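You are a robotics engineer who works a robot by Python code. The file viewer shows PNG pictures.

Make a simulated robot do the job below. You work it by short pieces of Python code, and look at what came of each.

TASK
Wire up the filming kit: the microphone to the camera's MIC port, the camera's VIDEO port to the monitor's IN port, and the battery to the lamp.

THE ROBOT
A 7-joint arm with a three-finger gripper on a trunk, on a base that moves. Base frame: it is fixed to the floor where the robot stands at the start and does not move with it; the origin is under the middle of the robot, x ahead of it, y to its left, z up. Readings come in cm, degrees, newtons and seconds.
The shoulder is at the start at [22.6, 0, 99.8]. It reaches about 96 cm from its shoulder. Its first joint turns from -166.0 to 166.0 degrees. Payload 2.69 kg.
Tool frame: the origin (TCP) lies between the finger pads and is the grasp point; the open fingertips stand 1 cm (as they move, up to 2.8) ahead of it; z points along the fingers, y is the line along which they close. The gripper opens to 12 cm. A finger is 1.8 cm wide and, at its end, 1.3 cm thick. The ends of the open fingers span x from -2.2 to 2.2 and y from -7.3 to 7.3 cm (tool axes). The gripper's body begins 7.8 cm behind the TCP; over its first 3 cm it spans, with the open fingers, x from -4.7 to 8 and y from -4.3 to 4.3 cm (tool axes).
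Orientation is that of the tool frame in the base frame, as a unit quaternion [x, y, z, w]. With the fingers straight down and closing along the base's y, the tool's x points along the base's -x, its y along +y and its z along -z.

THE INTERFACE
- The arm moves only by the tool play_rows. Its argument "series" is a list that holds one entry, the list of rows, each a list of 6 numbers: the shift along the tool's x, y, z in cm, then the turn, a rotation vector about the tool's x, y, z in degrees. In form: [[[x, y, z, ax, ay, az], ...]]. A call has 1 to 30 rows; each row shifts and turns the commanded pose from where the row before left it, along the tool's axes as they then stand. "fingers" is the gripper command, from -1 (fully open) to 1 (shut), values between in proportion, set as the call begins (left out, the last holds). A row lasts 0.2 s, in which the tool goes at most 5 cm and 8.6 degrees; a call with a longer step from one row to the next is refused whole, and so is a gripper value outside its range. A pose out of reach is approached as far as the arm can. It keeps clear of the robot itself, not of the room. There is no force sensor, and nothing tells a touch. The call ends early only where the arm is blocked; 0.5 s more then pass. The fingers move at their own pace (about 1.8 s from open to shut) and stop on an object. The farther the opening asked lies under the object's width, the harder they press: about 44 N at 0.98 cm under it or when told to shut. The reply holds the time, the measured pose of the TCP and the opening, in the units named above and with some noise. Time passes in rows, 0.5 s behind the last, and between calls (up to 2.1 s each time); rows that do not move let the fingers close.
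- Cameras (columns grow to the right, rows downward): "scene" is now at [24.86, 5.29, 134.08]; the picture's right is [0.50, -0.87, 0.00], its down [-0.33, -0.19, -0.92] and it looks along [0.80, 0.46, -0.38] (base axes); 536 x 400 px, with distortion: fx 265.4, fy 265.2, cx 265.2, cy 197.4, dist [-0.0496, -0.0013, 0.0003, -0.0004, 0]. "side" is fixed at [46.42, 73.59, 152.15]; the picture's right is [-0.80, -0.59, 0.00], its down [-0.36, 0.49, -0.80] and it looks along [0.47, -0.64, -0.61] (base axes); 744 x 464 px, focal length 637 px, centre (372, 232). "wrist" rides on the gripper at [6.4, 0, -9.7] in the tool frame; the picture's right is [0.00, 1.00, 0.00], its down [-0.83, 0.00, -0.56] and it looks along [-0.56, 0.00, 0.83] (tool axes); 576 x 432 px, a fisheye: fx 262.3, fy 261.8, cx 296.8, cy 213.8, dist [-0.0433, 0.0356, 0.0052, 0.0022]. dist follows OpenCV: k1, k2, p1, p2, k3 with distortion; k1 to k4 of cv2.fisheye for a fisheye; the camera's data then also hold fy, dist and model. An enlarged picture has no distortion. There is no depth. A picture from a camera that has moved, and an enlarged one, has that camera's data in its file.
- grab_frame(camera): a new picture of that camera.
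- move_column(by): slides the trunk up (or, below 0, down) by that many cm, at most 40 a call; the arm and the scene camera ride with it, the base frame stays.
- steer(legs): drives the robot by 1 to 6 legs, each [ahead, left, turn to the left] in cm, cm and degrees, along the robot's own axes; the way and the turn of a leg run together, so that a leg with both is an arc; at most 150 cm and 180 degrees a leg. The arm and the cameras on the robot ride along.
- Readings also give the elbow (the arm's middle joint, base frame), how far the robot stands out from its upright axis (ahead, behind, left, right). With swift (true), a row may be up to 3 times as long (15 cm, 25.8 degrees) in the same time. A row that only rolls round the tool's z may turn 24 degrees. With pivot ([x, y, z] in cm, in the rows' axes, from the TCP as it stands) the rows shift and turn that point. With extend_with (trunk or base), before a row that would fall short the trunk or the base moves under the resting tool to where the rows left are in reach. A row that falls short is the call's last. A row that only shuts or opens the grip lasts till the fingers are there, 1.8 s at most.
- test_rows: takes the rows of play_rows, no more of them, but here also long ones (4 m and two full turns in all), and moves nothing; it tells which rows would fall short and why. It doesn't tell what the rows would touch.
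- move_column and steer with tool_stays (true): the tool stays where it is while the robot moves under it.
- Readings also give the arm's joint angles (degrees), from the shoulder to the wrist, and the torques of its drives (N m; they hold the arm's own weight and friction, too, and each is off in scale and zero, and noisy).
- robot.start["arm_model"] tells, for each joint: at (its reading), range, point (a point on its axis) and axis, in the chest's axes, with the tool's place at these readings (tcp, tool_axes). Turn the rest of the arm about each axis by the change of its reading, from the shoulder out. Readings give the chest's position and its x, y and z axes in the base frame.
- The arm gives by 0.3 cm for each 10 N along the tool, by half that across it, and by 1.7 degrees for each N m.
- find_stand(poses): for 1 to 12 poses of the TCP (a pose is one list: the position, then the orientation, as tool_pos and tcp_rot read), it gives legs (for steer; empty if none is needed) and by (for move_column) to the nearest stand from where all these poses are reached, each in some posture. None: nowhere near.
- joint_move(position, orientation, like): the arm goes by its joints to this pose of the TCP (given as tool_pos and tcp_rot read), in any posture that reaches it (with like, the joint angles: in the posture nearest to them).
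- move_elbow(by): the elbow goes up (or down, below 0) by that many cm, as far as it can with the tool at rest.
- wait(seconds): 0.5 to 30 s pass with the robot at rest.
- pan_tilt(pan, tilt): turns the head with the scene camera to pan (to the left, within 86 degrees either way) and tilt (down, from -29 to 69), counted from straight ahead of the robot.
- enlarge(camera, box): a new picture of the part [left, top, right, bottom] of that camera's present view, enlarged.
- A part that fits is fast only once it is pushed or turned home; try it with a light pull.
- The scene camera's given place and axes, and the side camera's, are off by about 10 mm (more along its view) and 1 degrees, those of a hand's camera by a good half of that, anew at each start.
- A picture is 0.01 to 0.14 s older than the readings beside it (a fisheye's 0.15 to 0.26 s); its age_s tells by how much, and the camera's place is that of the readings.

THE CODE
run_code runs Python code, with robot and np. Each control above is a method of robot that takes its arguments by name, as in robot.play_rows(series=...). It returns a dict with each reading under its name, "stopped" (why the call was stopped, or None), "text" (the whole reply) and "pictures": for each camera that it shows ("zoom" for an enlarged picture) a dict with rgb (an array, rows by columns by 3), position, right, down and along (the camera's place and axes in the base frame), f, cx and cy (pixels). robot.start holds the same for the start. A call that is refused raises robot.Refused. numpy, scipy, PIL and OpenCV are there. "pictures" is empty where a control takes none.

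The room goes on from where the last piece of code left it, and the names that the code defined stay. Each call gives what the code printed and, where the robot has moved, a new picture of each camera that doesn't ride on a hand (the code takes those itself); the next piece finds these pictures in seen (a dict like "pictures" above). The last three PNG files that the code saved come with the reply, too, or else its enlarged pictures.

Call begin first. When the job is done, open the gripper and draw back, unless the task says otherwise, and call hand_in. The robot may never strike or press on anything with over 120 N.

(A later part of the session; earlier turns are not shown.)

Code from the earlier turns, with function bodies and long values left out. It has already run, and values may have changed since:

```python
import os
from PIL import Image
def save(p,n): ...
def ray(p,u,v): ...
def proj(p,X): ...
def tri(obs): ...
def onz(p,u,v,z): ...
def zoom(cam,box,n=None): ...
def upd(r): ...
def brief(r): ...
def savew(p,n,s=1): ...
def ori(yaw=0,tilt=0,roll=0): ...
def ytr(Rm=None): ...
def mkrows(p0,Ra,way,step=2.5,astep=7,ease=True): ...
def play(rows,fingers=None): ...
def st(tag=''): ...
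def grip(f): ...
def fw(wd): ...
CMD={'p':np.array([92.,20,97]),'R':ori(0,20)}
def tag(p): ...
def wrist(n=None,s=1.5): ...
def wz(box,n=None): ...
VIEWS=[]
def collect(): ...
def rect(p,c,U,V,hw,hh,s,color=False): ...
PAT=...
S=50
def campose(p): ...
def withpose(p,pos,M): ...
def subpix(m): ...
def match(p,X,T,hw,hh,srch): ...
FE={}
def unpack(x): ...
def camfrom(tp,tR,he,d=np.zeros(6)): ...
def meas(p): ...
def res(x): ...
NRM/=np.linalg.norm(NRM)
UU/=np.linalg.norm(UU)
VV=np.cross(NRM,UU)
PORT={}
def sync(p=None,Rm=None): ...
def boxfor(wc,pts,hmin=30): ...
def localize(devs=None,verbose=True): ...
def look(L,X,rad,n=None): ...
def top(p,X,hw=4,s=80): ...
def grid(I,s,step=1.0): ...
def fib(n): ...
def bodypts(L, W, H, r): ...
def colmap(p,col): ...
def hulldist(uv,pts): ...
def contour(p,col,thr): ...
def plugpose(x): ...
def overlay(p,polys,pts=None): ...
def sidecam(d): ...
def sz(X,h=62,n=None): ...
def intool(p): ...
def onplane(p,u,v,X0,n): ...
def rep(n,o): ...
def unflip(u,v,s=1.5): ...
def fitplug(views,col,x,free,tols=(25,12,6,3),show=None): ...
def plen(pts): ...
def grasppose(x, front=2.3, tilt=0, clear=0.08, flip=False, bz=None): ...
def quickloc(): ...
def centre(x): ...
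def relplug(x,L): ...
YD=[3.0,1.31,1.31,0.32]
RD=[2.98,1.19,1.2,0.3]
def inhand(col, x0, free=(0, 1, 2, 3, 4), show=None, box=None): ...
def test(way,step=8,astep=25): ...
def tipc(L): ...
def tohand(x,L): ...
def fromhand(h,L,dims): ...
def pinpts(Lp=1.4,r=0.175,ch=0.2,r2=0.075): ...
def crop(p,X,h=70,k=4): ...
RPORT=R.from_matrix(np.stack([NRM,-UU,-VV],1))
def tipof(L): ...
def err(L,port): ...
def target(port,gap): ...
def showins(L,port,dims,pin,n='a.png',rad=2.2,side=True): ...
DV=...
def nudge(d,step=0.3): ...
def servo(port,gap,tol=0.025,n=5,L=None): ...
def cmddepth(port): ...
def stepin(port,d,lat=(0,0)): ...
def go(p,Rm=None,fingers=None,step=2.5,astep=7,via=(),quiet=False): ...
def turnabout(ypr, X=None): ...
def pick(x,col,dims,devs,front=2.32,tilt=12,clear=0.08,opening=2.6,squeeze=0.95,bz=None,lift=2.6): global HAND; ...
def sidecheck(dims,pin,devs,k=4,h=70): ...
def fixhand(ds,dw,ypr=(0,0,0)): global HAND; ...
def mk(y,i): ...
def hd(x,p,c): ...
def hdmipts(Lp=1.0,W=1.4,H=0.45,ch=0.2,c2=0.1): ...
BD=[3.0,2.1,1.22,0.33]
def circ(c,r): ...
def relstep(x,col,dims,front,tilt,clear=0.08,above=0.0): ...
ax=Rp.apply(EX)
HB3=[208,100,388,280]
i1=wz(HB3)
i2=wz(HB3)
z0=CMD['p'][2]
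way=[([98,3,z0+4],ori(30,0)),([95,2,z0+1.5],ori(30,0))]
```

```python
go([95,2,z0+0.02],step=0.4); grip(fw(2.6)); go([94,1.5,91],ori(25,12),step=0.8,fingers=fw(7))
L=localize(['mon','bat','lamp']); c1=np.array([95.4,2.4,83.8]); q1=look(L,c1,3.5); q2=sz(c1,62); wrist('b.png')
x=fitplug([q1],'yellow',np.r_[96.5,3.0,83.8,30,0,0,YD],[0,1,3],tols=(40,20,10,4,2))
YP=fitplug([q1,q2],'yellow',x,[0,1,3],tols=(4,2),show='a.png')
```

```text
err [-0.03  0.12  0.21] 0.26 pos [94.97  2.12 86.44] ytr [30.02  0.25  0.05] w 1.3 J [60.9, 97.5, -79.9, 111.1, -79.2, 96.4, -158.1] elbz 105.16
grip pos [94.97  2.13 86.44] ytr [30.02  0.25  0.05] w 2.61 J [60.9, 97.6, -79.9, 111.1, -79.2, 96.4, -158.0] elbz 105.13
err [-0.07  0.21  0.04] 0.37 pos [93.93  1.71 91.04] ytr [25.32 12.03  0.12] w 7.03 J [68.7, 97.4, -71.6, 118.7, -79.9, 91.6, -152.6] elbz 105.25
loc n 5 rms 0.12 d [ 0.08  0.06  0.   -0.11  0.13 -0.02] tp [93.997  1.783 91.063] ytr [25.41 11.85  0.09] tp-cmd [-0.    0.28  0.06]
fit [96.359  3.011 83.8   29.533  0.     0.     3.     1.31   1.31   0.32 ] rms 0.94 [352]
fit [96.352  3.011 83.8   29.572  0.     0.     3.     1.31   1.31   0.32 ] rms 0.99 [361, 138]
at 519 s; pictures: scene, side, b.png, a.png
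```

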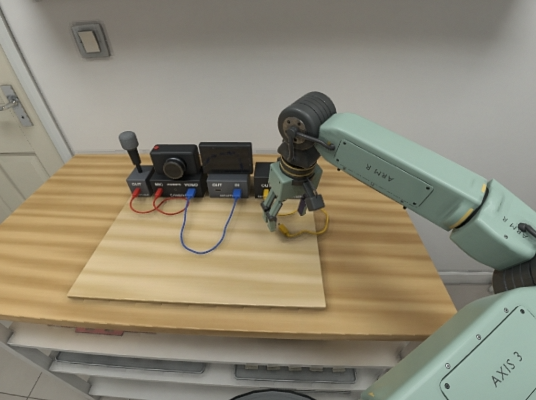

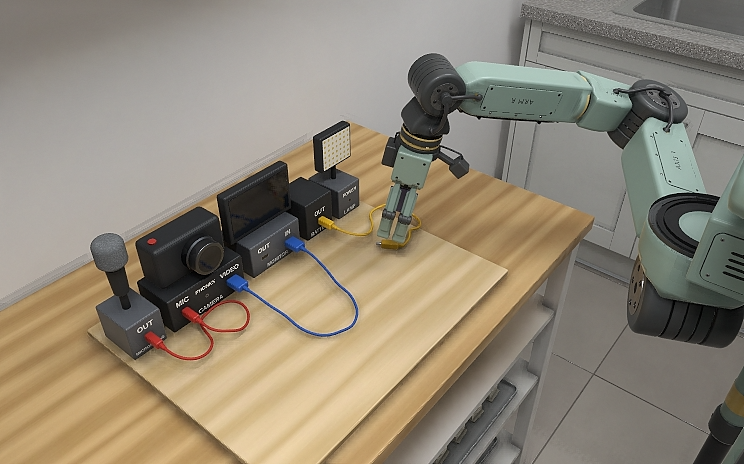

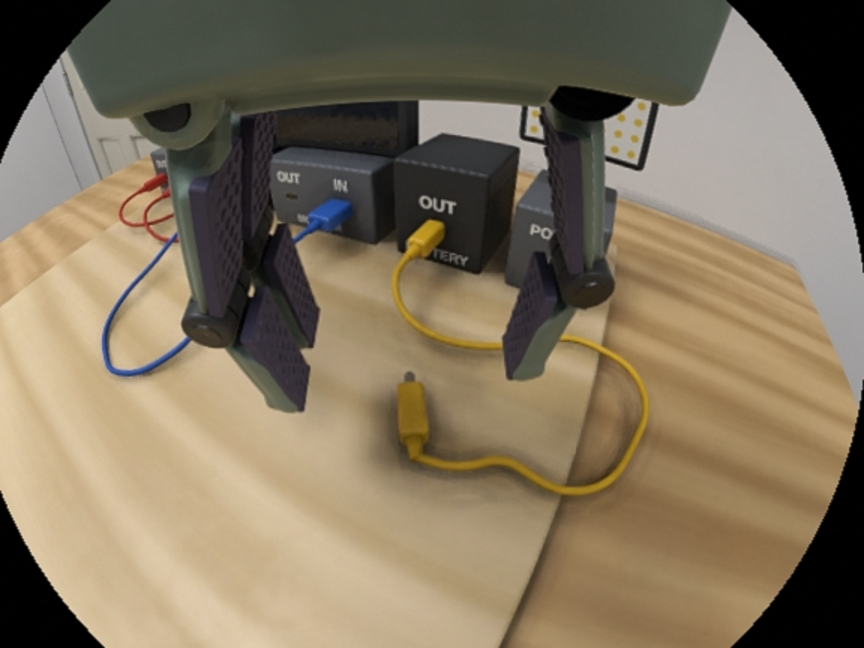

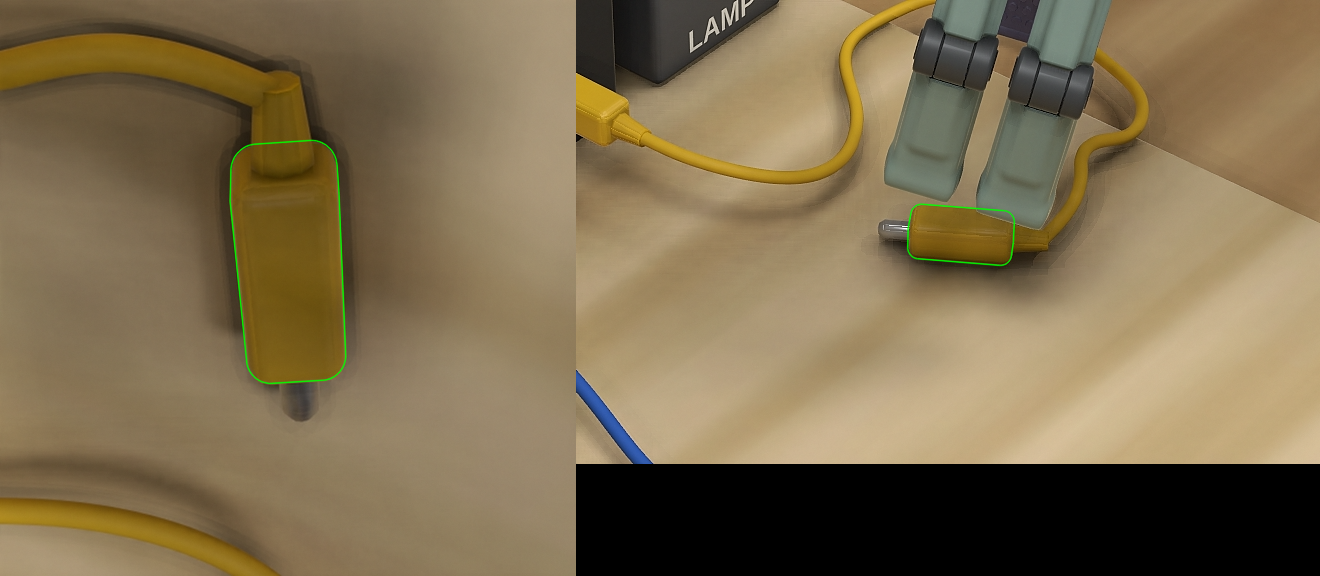

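```python
PL=0.95; YPIN=pinpts(0.95,0.27,0.18,0.15)
pick(YP,'yellow',YD,['mon','bat','lamp'],front=2.36,tilt=12,clear=0.14,opening=2.7,lift=4)
os.replace('a.png','c.png')
way=[([98,0,92],ori(20,12))]
if test(way): go(*way[0],step=0.7,astep=5)
L,o,Rp,s2,w2=sidecheck(YD,YPIN,['cam','mon','bat','lamp'],k=4,h=70); wrist('b.png')
```

```text
err [-0.    0.12  0.18] 0.13 pos [93.93  1.66 90.27] ytr [29.57 11.89  0.07] w 2.68 J [68.8, 96.2, -72.2, 118.8, -80.3, 91.3, -157.2] elbz 104.86
err [-0.07  0.31  0.07] 0.20 pos [93.86  1.85 87.46] ytr [29.56 11.92  0.18] w 2.68 J [69.1, 94.3, -75.3, 120.3, -83.3, 89.4, -156.8] elbz 103.19
loc n 7 rms 0.20 d [ 0.1   0.11 -0.02  0.01 -0.07 -0.04] tp [93.95   1.871 87.477] ytr [29.57 12.04  0.05] tp-cmd [0.02 0.34 0.09]
loc n 6 rms 0.08 d [ 0.03  0.07  0.02 -0.   -0.01  0.06] tp [93.994  1.465 86.691] ytr [29.63 11.97  0.07] tp-cmd [0.08 0.27 0.03]
[-0.057  0.067 -0.099]
loc n 6 rms 0.12 d [ 0.04  0.04 -0.08 -0.03 -0.04  0.04] tp [93.988  1.562 86.592] ytr [29.65 11.99  0.08] tp-cmd [0.12 0.31 0.04]
[-0.051 -0.031 -0.001]
fit [96.32   2.989 83.8   30.266  0.     0.     3.     1.31   1.31   0.32 ] rms 1.49 [274]
(array([-2.223, -0.008,  0.419]), array([ 0.012, 11.988, -0.611]))
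grip pos [93.89  1.57 86.62] ytr [29.45 12.03  0.16] w 1.57 J [69.6, 93.6, -76.2, 120.6, -84.4, 88.9, -157.2] elbz 102.89
grip pos [93.89  1.57 86.62] ytr [29.45 12.03  0.16] w 1.32 J [69.6, 93.6, -76.2, 120.6, -84.3, 88.9, -157.2] elbz 102.89
grip pos [93.89  1.57 86.62] ytr [29.45 12.03  0.16] w 1.32 J [69.6, 93.6, -76.2, 120.6, -84.3, 88.9, -157.2] elbz 102.89
loc n 6 rms 0.10 d [ 0.04  0.03 -0.08 -0.01 -0.06  0.06] tp [93.989  1.556 86.593] ytr [29.65 12.    0.08] tp-cmd [0.12 0.31 0.04]
fit [96.338  2.966 83.8   28.938  0.     0.     3.     1.31   1.31   0.32 ] rms 1.17 [355]
(array([-2.228, -0.032,  0.422]), array([ 0.158, 12.003,  0.721]))
err [-0.    0.24  0.06] 0.18 pos [93.87  1.49 90.62] ytr [29.45 12.03  0.16] w 1.32 J [69.2, 96.4, -71.7, 118.8, -79.8, 91.6, -157.5] elbz 104.87
every row is in reach
err [-0.03  0.19  0.24] 0.32 pos [97.97  0.19 92.24] ytr [19.77 12.15  0.21] w 1.32 J [65.6, 98.9, -72.7, 110.6, -80.9, 91.9, -152.2] elbz 106.29
loc n 8 rms 0.11 d [ 0.07  0.02 -0.12  0.08 -0.02  0.02] tp [97.966  0.253 92.107] ytr [19.95 12.16  0.17] tp-cmd [-0.03  0.25  0.11]
[100.525   1.255  89.321  19.256  -0.154   0.084   3.      1.31    1.31    0.32 ]
at 532 s; pictures: scene, side, c.png, a.png, b.png
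```

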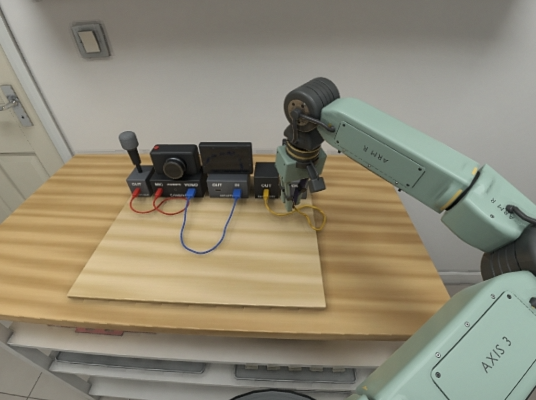

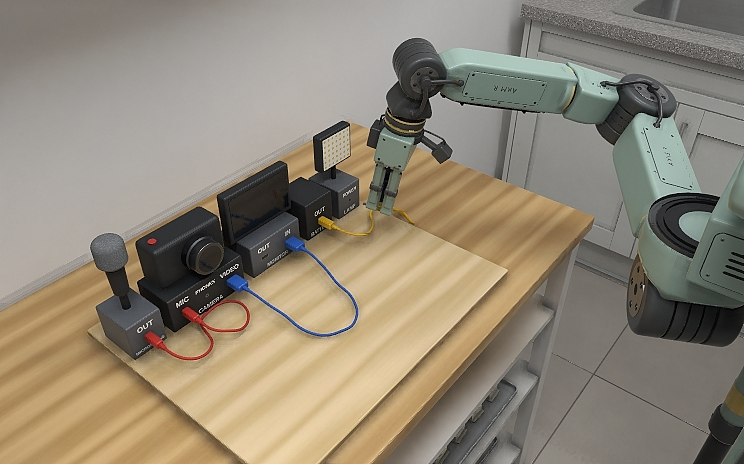

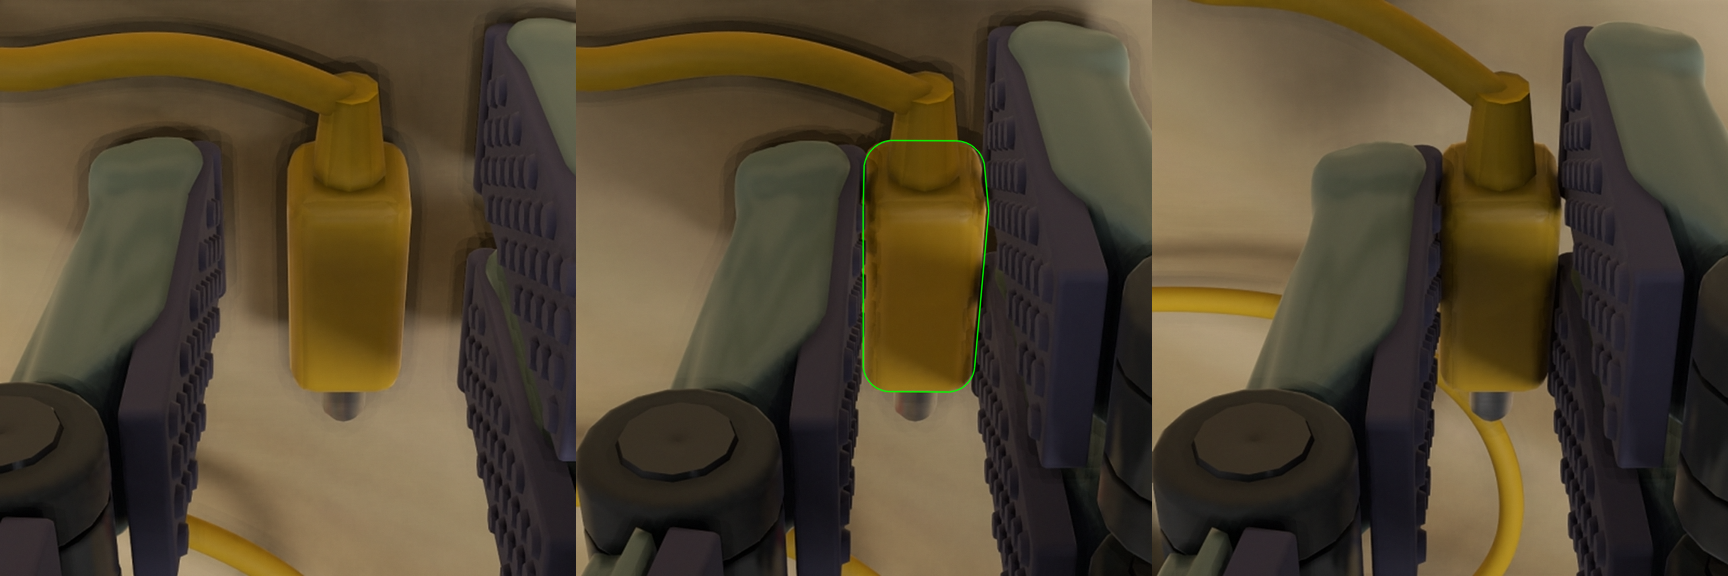

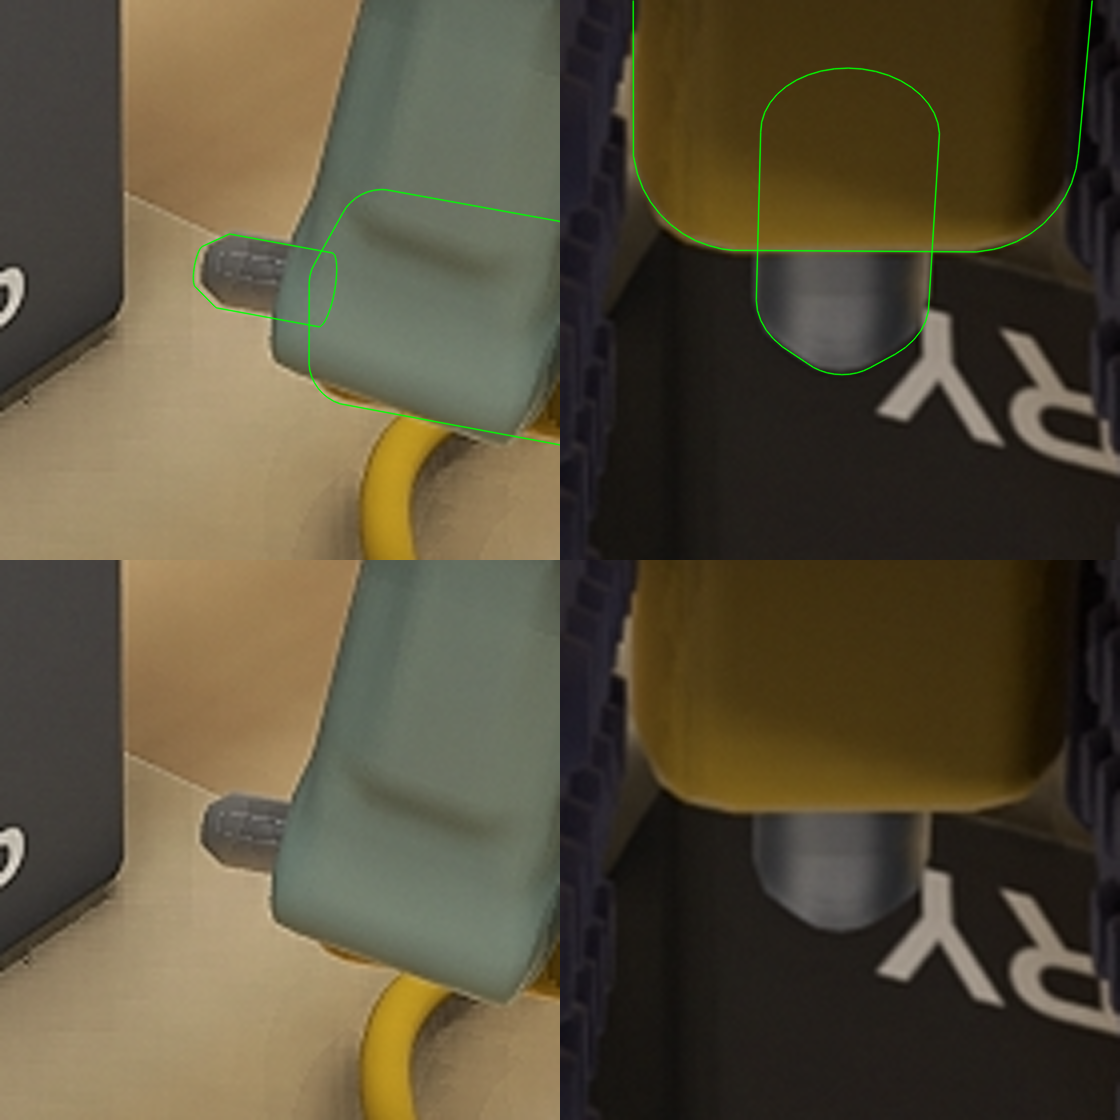

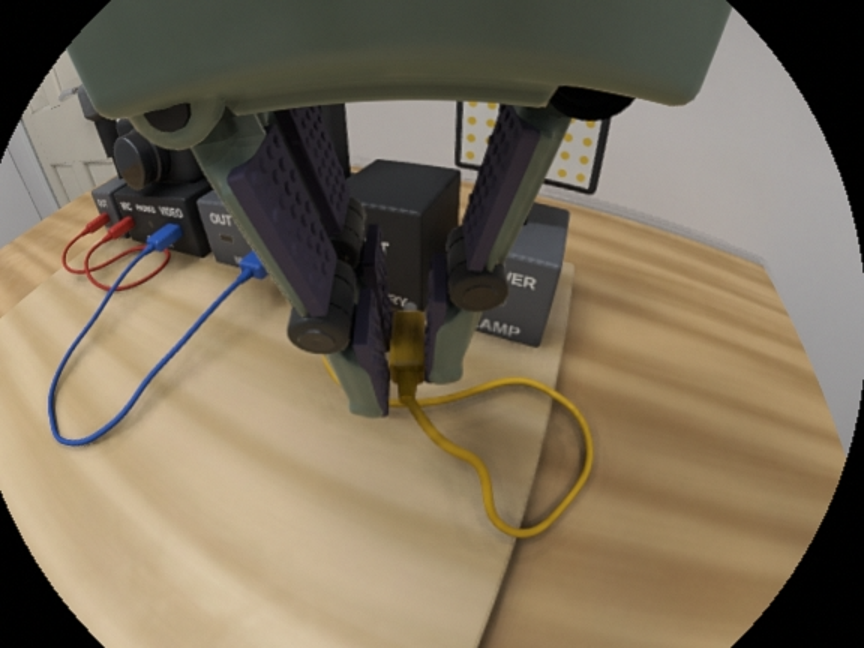

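```python
fixhand([5,0],[-2,-3],(0.7,0,0))
Xw=PORT['lamp']-VV*1.72+UU*0.05
FE[('lamp','W')]={'X':Xw,'T':rect(VIEWS[8]['zc']['lamp'],Xw,UU,VV,0.55,0.55,S),'hw':0.55,'hh':0.55}; PAT['lamp']['W']=None
tp,tR=target('lamp',1.5); print(tp,ytr(tR))
go(tp+[-1,0,2.5],tR,step=0.7,astep=5); go(tp,tR,step=0.5)
L=localize(DV['lamp']); e,a=err(L,'lamp'); print(e,a)
if np.abs(a[:2]).max()>0.35: turnabout(-a*[0.9,0.9,0])
L=servo('lamp',0.3,tol=0.035,n=4); showins(L,'lamp',YD,YPIN); wrist('b.png')
```

```text
shift [-0.033 -0.006  0.009] [0.006, 0.006]
[101.68   -1.468  88.933] [-2.295 12.002  0.084]
err [-0.03  0.05  0.25] 0.29 pos [100.65  -1.42  91.68] ytr [-2.23 12.05  0.35] w 1.32 J [63.3, 101.4, -76.3, 106.2, -83.8, 91.2, -132.8] elbz 107.89
err [-0.16  0.22  0.29] 0.46 pos [101.52  -1.25  89.22] ytr [-1.99 12.17  0.33] w 1.32 J [62.4, 99.7, -78.9, 105.8, -86.2, 89.4, -133.0] elbz 106.36
loc n 5 rms 0.10 d [ 0.02 -0.05 -0.03  0.04 -0.01 -0.07] tp [101.57  -1.28  89.13] ytr [-1.92 12.13  0.34] tp-cmd [-0.11  0.19  0.2 ]
[-1.612  0.223  0.205] [ 0.428 -0.126  0.249]
  e [-0.315 -0.001  0.026] a [-0.09 -0.15  0.24] n 6
at 538 s; pictures: scene, side, a.png, b.png
```

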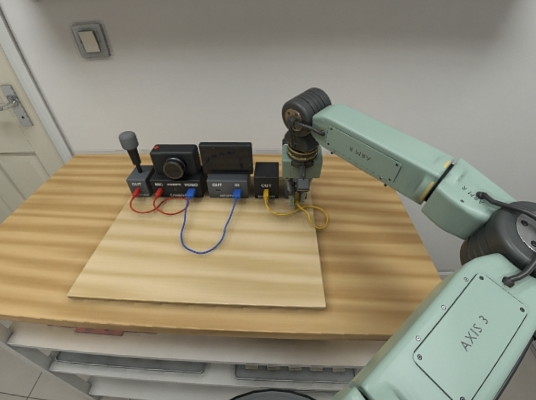

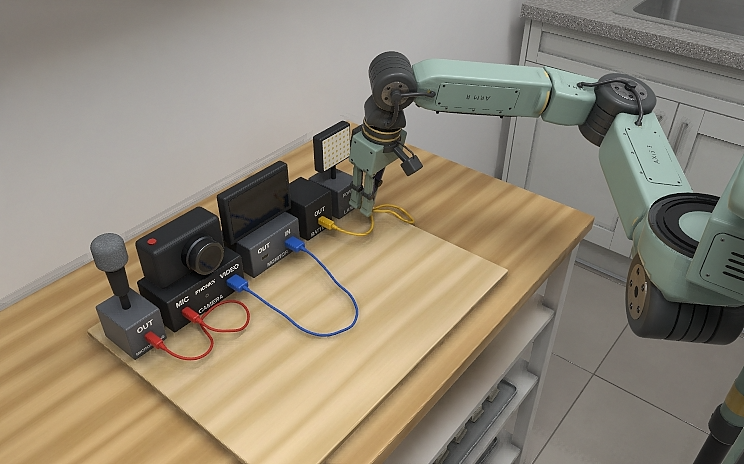

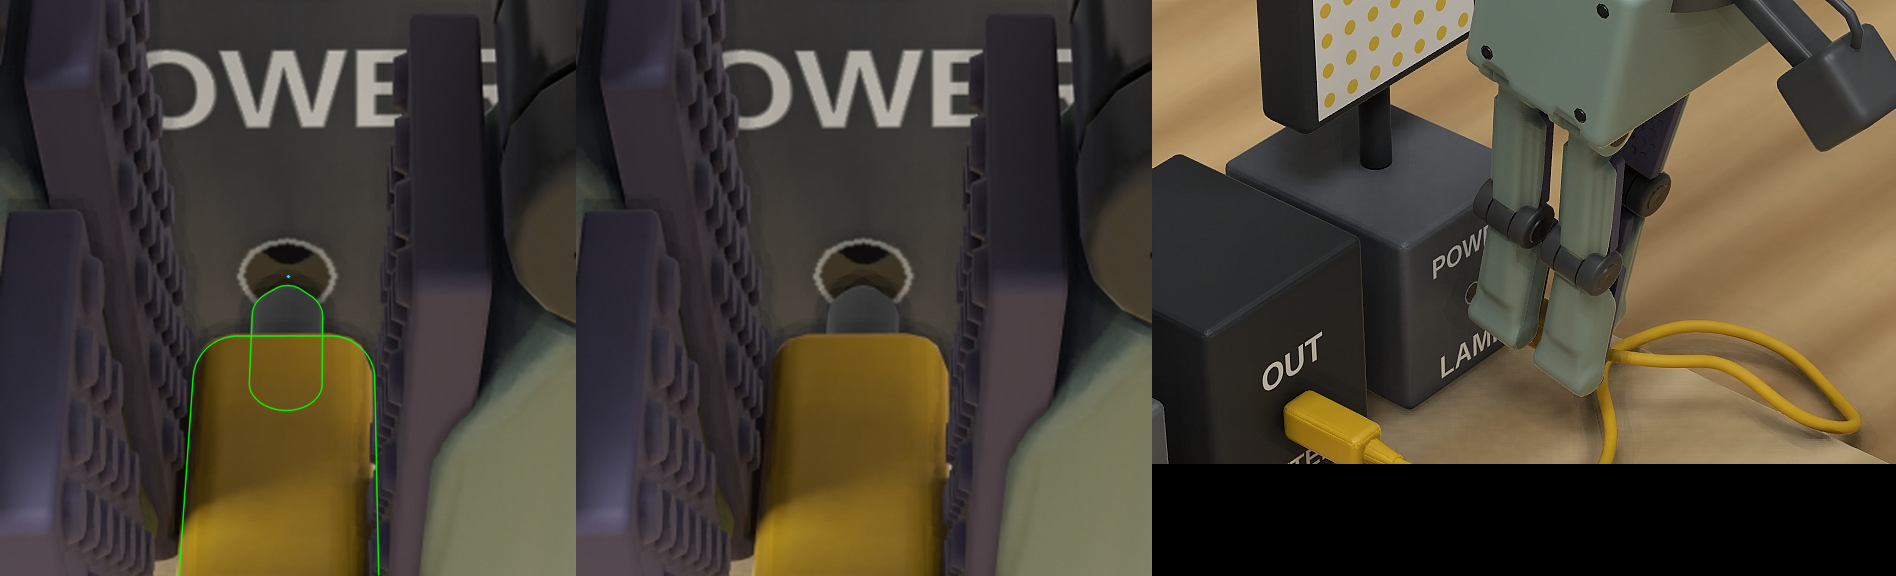

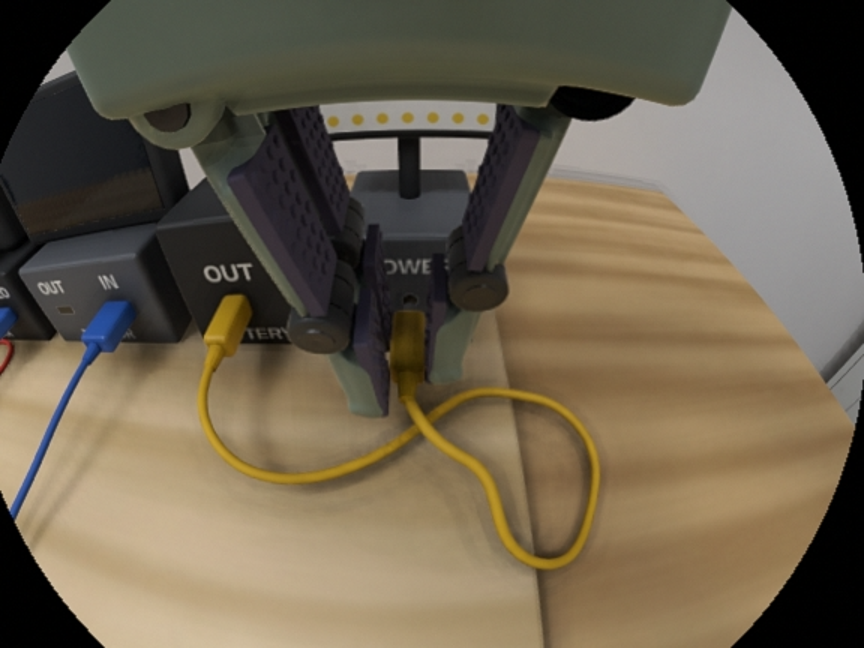

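```python
L=stepin('lamp',0.2,(-0.01,-0.03)); e,a=err(L,'lamp'); L=stepin('lamp',0.25,(-e[1]*.6-0.005,-e[2]*.6-0.005)); L=stepin('lamp',0.2); showins(L,'lamp',YD,YPIN)
```

```text
cmd [ 0.02 -0.21 -0.14] e [-0.13   0.007 -0.074] a [-0.12 -0.16  0.24] n 6 tq [-0.58, 16.91, 9.54, -2.19, -0.46, -0.21, 0.09] w 1.32
cmd [ 0.27 -0.22 -0.1 ] e [ 0.108  0.009 -0.003] a [-0.1  -0.09  0.24] n 6 tq [-0.53, 17.53, 9.74, -3.01, -0.74, -0.39, 0.12] w 1.32
cmd [ 0.47 -0.22 -0.1 ] e [ 0.218  0.01  -0.005] a [-0.13  0.02  0.23] n 6 tq [-0.77, 17.85, 9.84, -2.95, -1.06, -0.74, 0.12] w 1.32
at 541 s; pictures: scene, side, a.png
```

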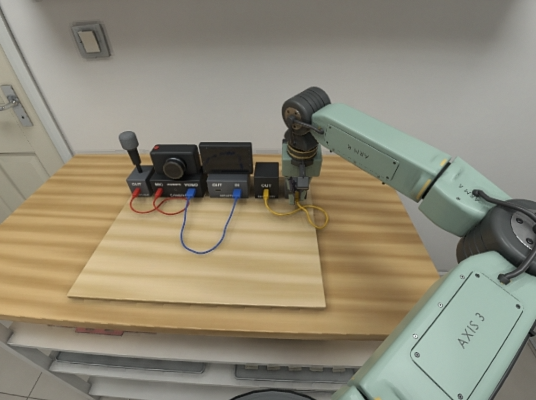

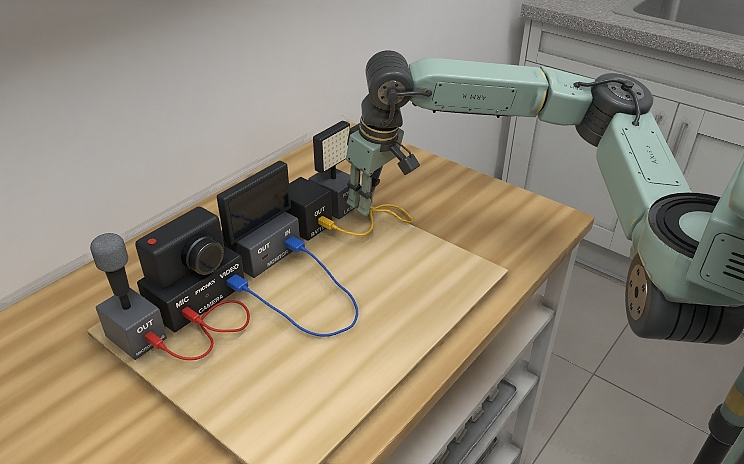

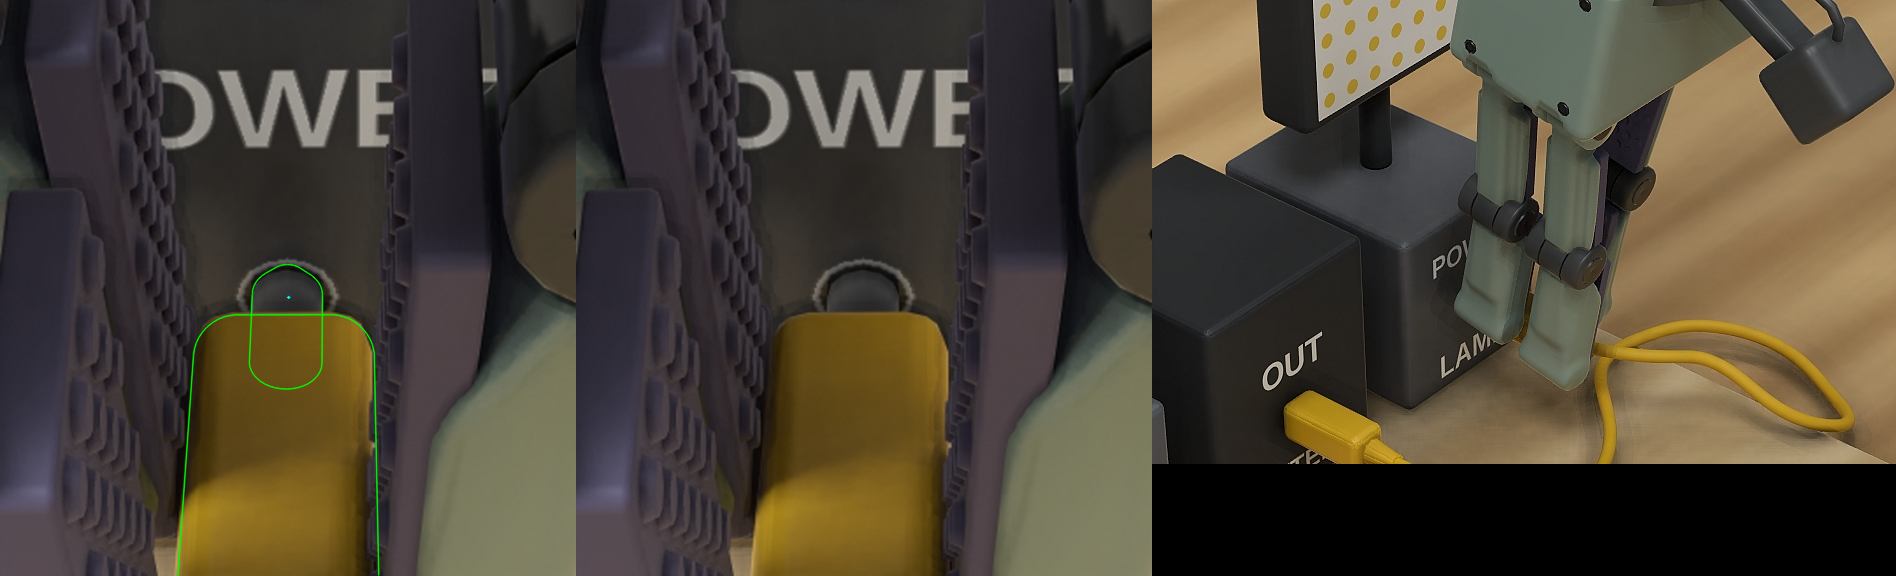

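```python
turnabout([0,-0.5,0])
for d in (0.2,0.2,0.2,0.15,0.15,0.12,0.1): L=stepin('lamp',d)
showins(L,'lamp',YD,YPIN)
```

```text
cmd [ 0.67 -0.22 -0.09] e [ 0.373  0.01  -0.008] a [-0.13 -0.08  0.27] n 6 tq [-0.41, 17.82, 10.28, -3.79, -1.6, -1.22, 0.08] w 1.32
cmd [ 0.87 -0.22 -0.09] e [ 0.424  0.007 -0.004] a [-0.16  0.    0.27] n 6 tq [-0.76, 17.85, 10.41, -3.99, -1.99, -1.44, 0.11] w 1.32
cmd [ 1.07 -0.22 -0.09] e [ 0.529  0.006 -0.005] a [-0.09  0.22  0.27] n 6 tq [-0.7, 18.11, 10.46, -4.7, -2.6, -1.99, 0.12] w 1.32
cmd [ 1.22 -0.22 -0.09] e [ 0.764  0.006 -0.002] a [0.05 0.12 0.32] n 6 tq [0.06, 18.29, 10.38, -4.3, -2.5, -1.41, 0.1] w 1.32
cmd [ 1.37 -0.22 -0.09] e [ 0.916  0.005 -0.009] a [-0.1   0.1   0.24] n 5 tq [-1.07, 18.31, 10.5, -4.21, -2.12, -1.74, 0.08] w 1.32
cmd [ 1.49 -0.22 -0.09] e [ 0.959  0.007 -0.002] a [-0.06  0.26  0.18] n 5 tq [-1.29, 18.23, 10.66, -4.96, -2.65, -2.4, 0.1] w 1.32
cmd [ 1.59 -0.22 -0.09] e [ 0.966  0.007 -0.015] a [-0.    0.46  0.2 ] n 5 tq [-1.26, 18.87, 11.61, -5.43, -3.22, -2.91, 0.12] w 1.32
at 550 s; pictures: scene, side, a.png
```

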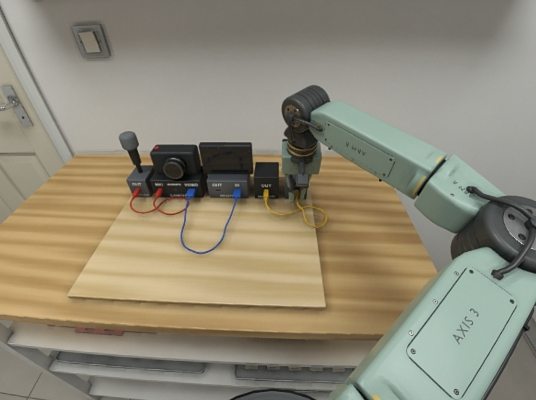

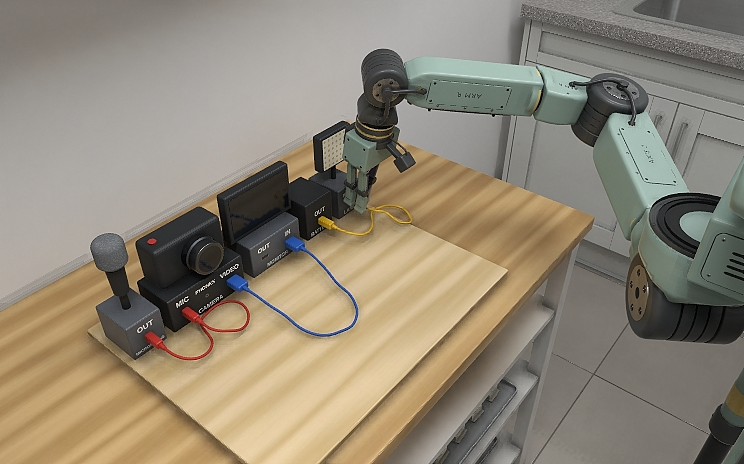

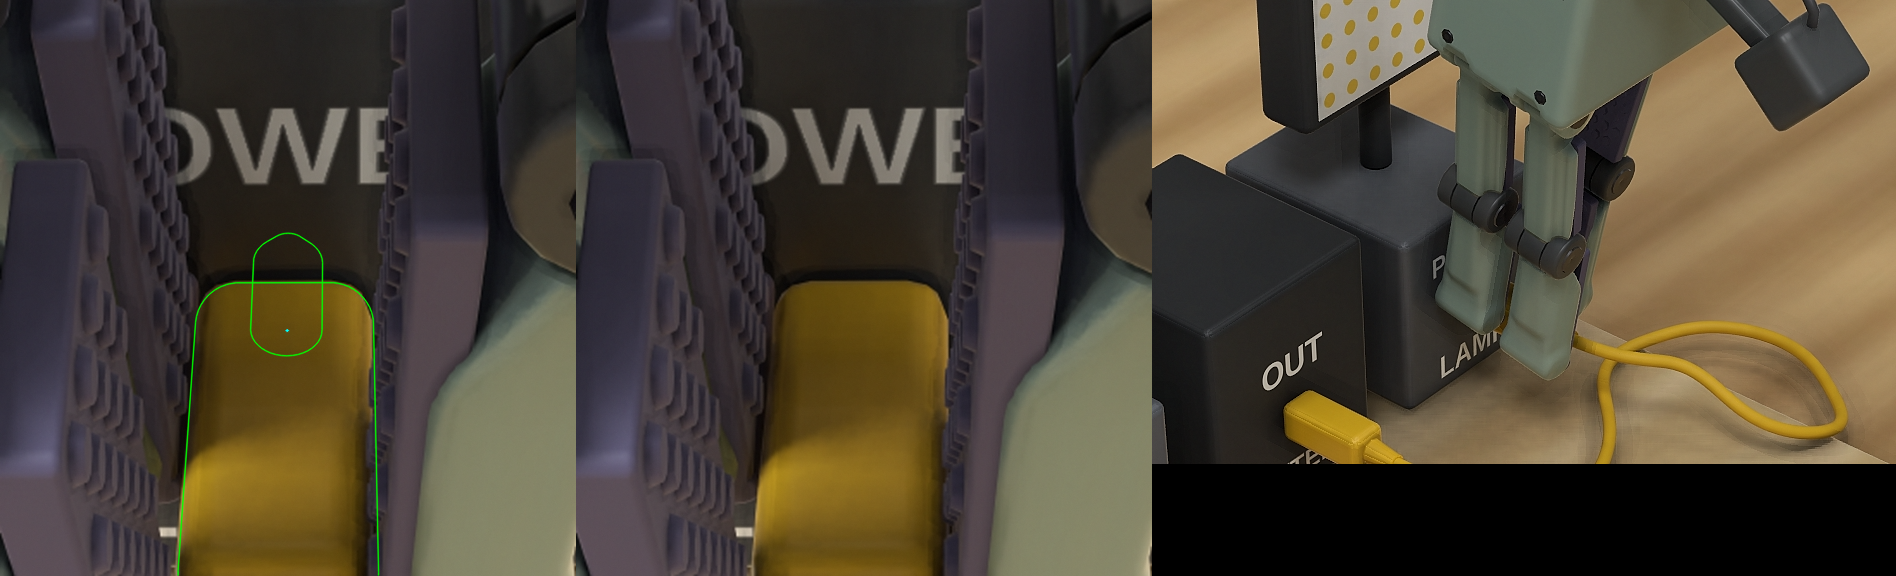

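```python
nudge([-0.25,0,0],0.12); turnabout([0,0.4,0])
L=stepin('lamp',-0.2); L=stepin('lamp',-0.22); L=stepin('lamp',0.37); L=stepin('lamp',-0.13)
grip(fw(2.6))
go(CMD['p']+[-1.0,0,1.8],step=0.5); go(CMD['p']+[-1.5,0,2.5],step=0.6)
go([94,-4,102],ori(0,12),step=1.2,fingers=-1)
ims=[]
for pt,dims,col in [('mic',RD,'red'),('cmic',RD,'red'),('vid',BD,'blue'),('min',BD,'blue'),('bat',YD,'yellow'),('lamp',YD,'yellow')]:
    s=sz(PORT[pt]-NRM*1.5,62); c=crop(s,PORT[pt]-NRM*1.5,120,2)
    ims.append(overlay(c,[PORT[pt]+RPORT.apply(bodypts(*dims))]))
Image.fromarray(np.vstack([np.hstack(ims[:3]),np.hstack(ims[3:])])).save('a.png')
```

```text
cmd [ 1.14 -0.22 -0.1 ] e [0.948 0.001 0.003] a [-0.29 -0.05  0.18] n 5 tq [-0.62, 17.18, 9.07, -3.04, -1.04, -0.72, 0.17] w 1.32
cmd [ 0.92 -0.22 -0.1 ] e [0.947 0.    0.006] a [-0.29 -0.32  0.24] n 5 tq [0.94, 16.94, 9.34, -1.23, 0.36, 1.01, 0.15] w 1.32
cmd [ 1.29 -0.22 -0.1 ] e [0.943 0.002 0.001] a [-0.35  0.17  0.16] n 5 tq [-0.99, 17.98, 9.97, -3.26, -1.44, -1.2, 0.08] w 1.32
cmd [ 1.16 -0.22 -0.1 ] e [0.944 0.002 0.002] a [-0.36  0.05  0.15] n 5 tq [-0.43, 17.49, 9.64, -2.9, -1.04, -0.76, 0.13] w 1.32
grip pos [104.24  -1.65  89.  ] ytr [-2.67 11.71  0.16] w 2.59 J [59.1, 99.8, -80.3, 99.9, -86.7, 89.2, -135.1] elbz 106.59
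err [-0.1   0.15  0.08] 0.25 pos [103.23  -1.62  90.72] ytr [-2.68 11.83  0.28] w 2.59 J [60.3, 101.1, -78.4, 101.3, -85.0, 90.5, -134.6] elbz 107.24
err [-0.12  0.18  0.12] 0.25 pos [101.71  -1.59  93.26] ytr [-2.68 11.83  0.28] w 2.59 J [61.8, 102.8, -75.8, 102.6, -82.6, 92.3, -134.0] elbz 108.54
err [-0.15  0.17  0.02] 0.24 pos [ 93.85  -3.83 102.02] ytr [ 0.1  12.17  0.1 ] w 11.99 J [72.1, 107.3, -62.5, 108.9, -72.2, 100.0, -136.4] elbz 111.95
at 561 s; pictures: scene, side, a.png
```

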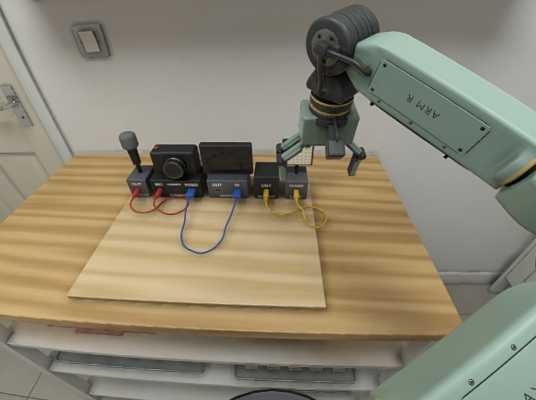

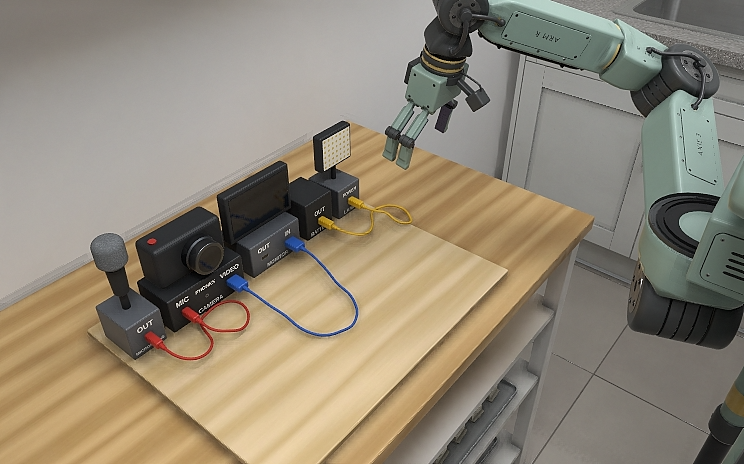

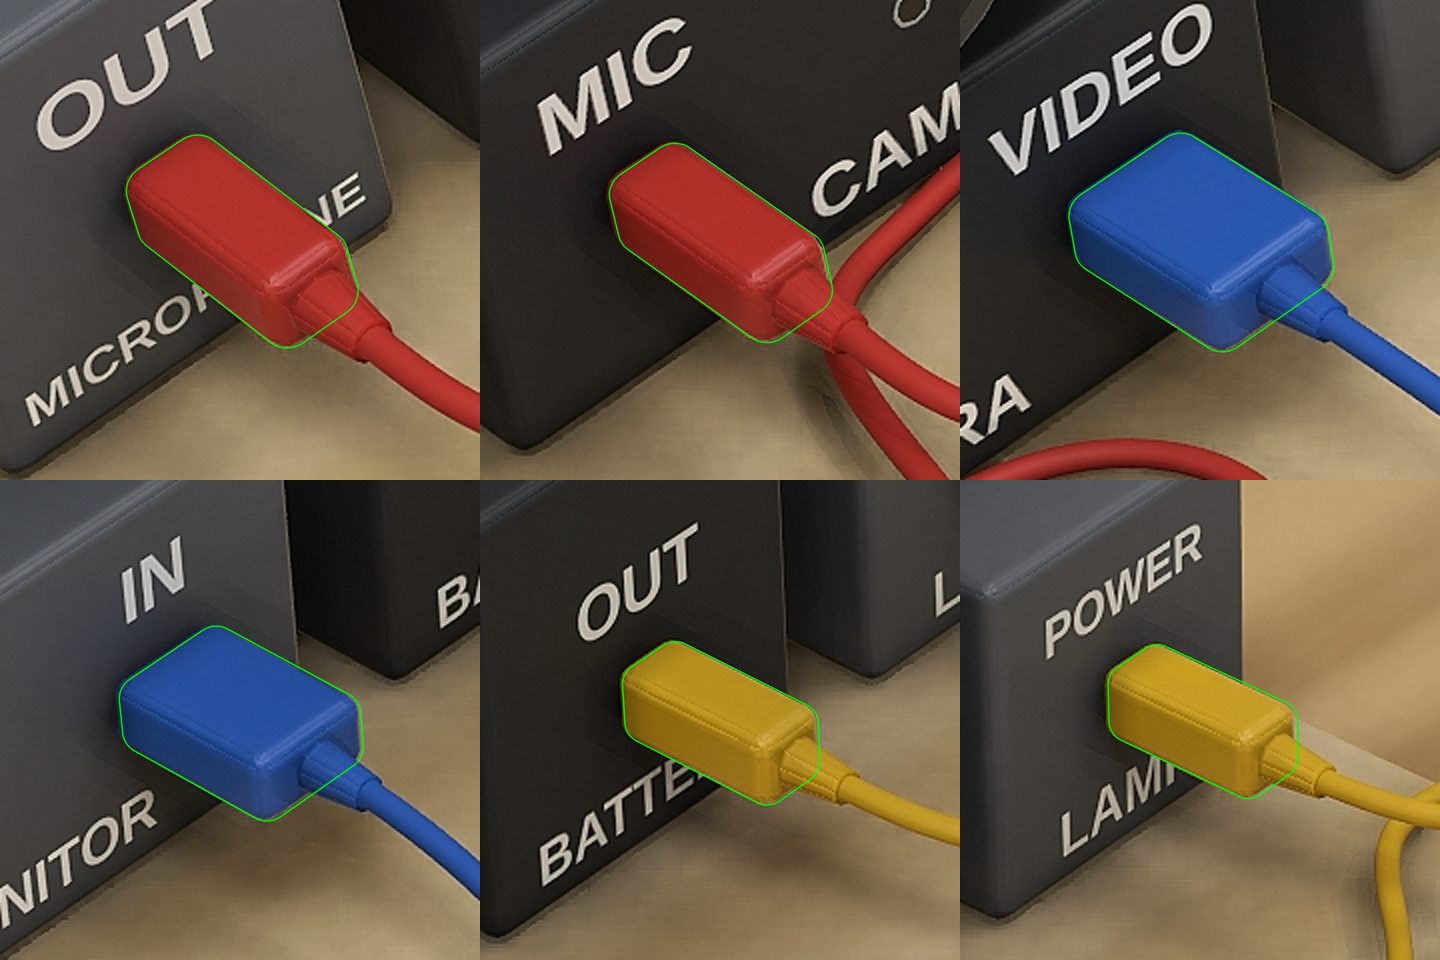

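```python
way=[([84,-6,105],ori(0,12))]
if test(way): go(*way[0],step=1.5,fingers=-1)
upd(robot.wait(seconds=5))
zoom('side',[80,110,440,380],'a.png'); zoom('scene',[110,120,340,270],'b.png')
```

```text
every row is in reach
err [-0.19  0.24  0.09] 0.31 pos [ 83.81  -5.76 105.09] ytr [ 0.12 12.29 -0.01] w 11.99 J [87.2, 108.7, -51.5, 120.0, -61.4, 101.9, -135.9] elbz 113.35
at 568 s; pictures: scene, side, a.png, b.png
```

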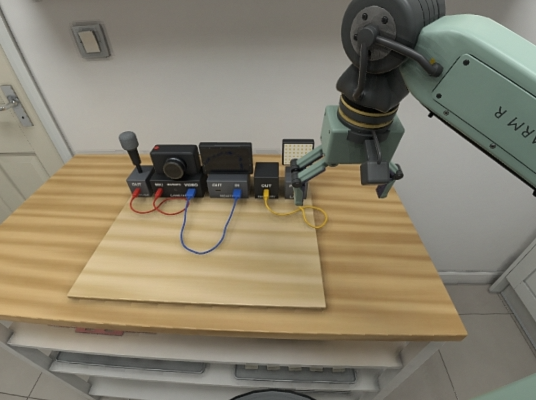

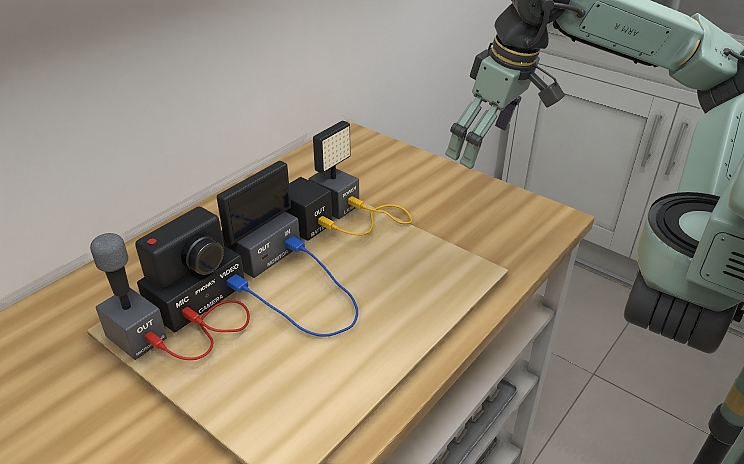

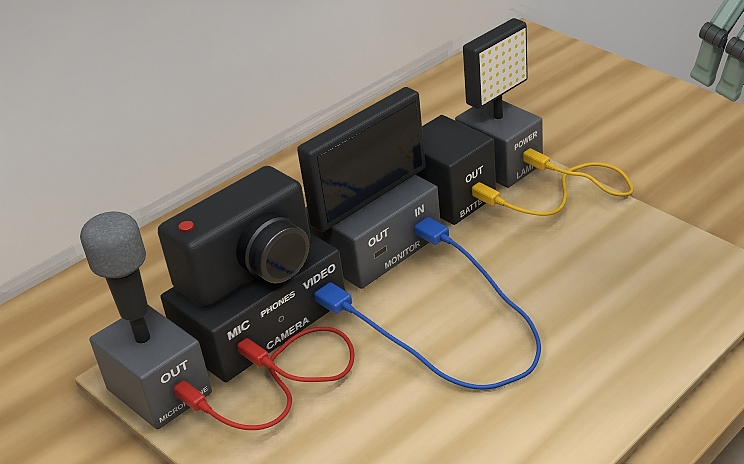

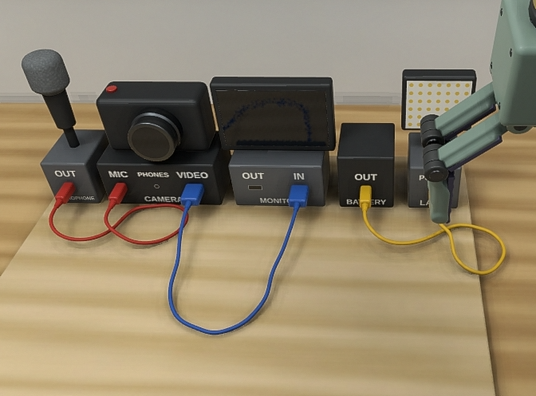

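Request:
hand_in()

```text
Handed in.
```

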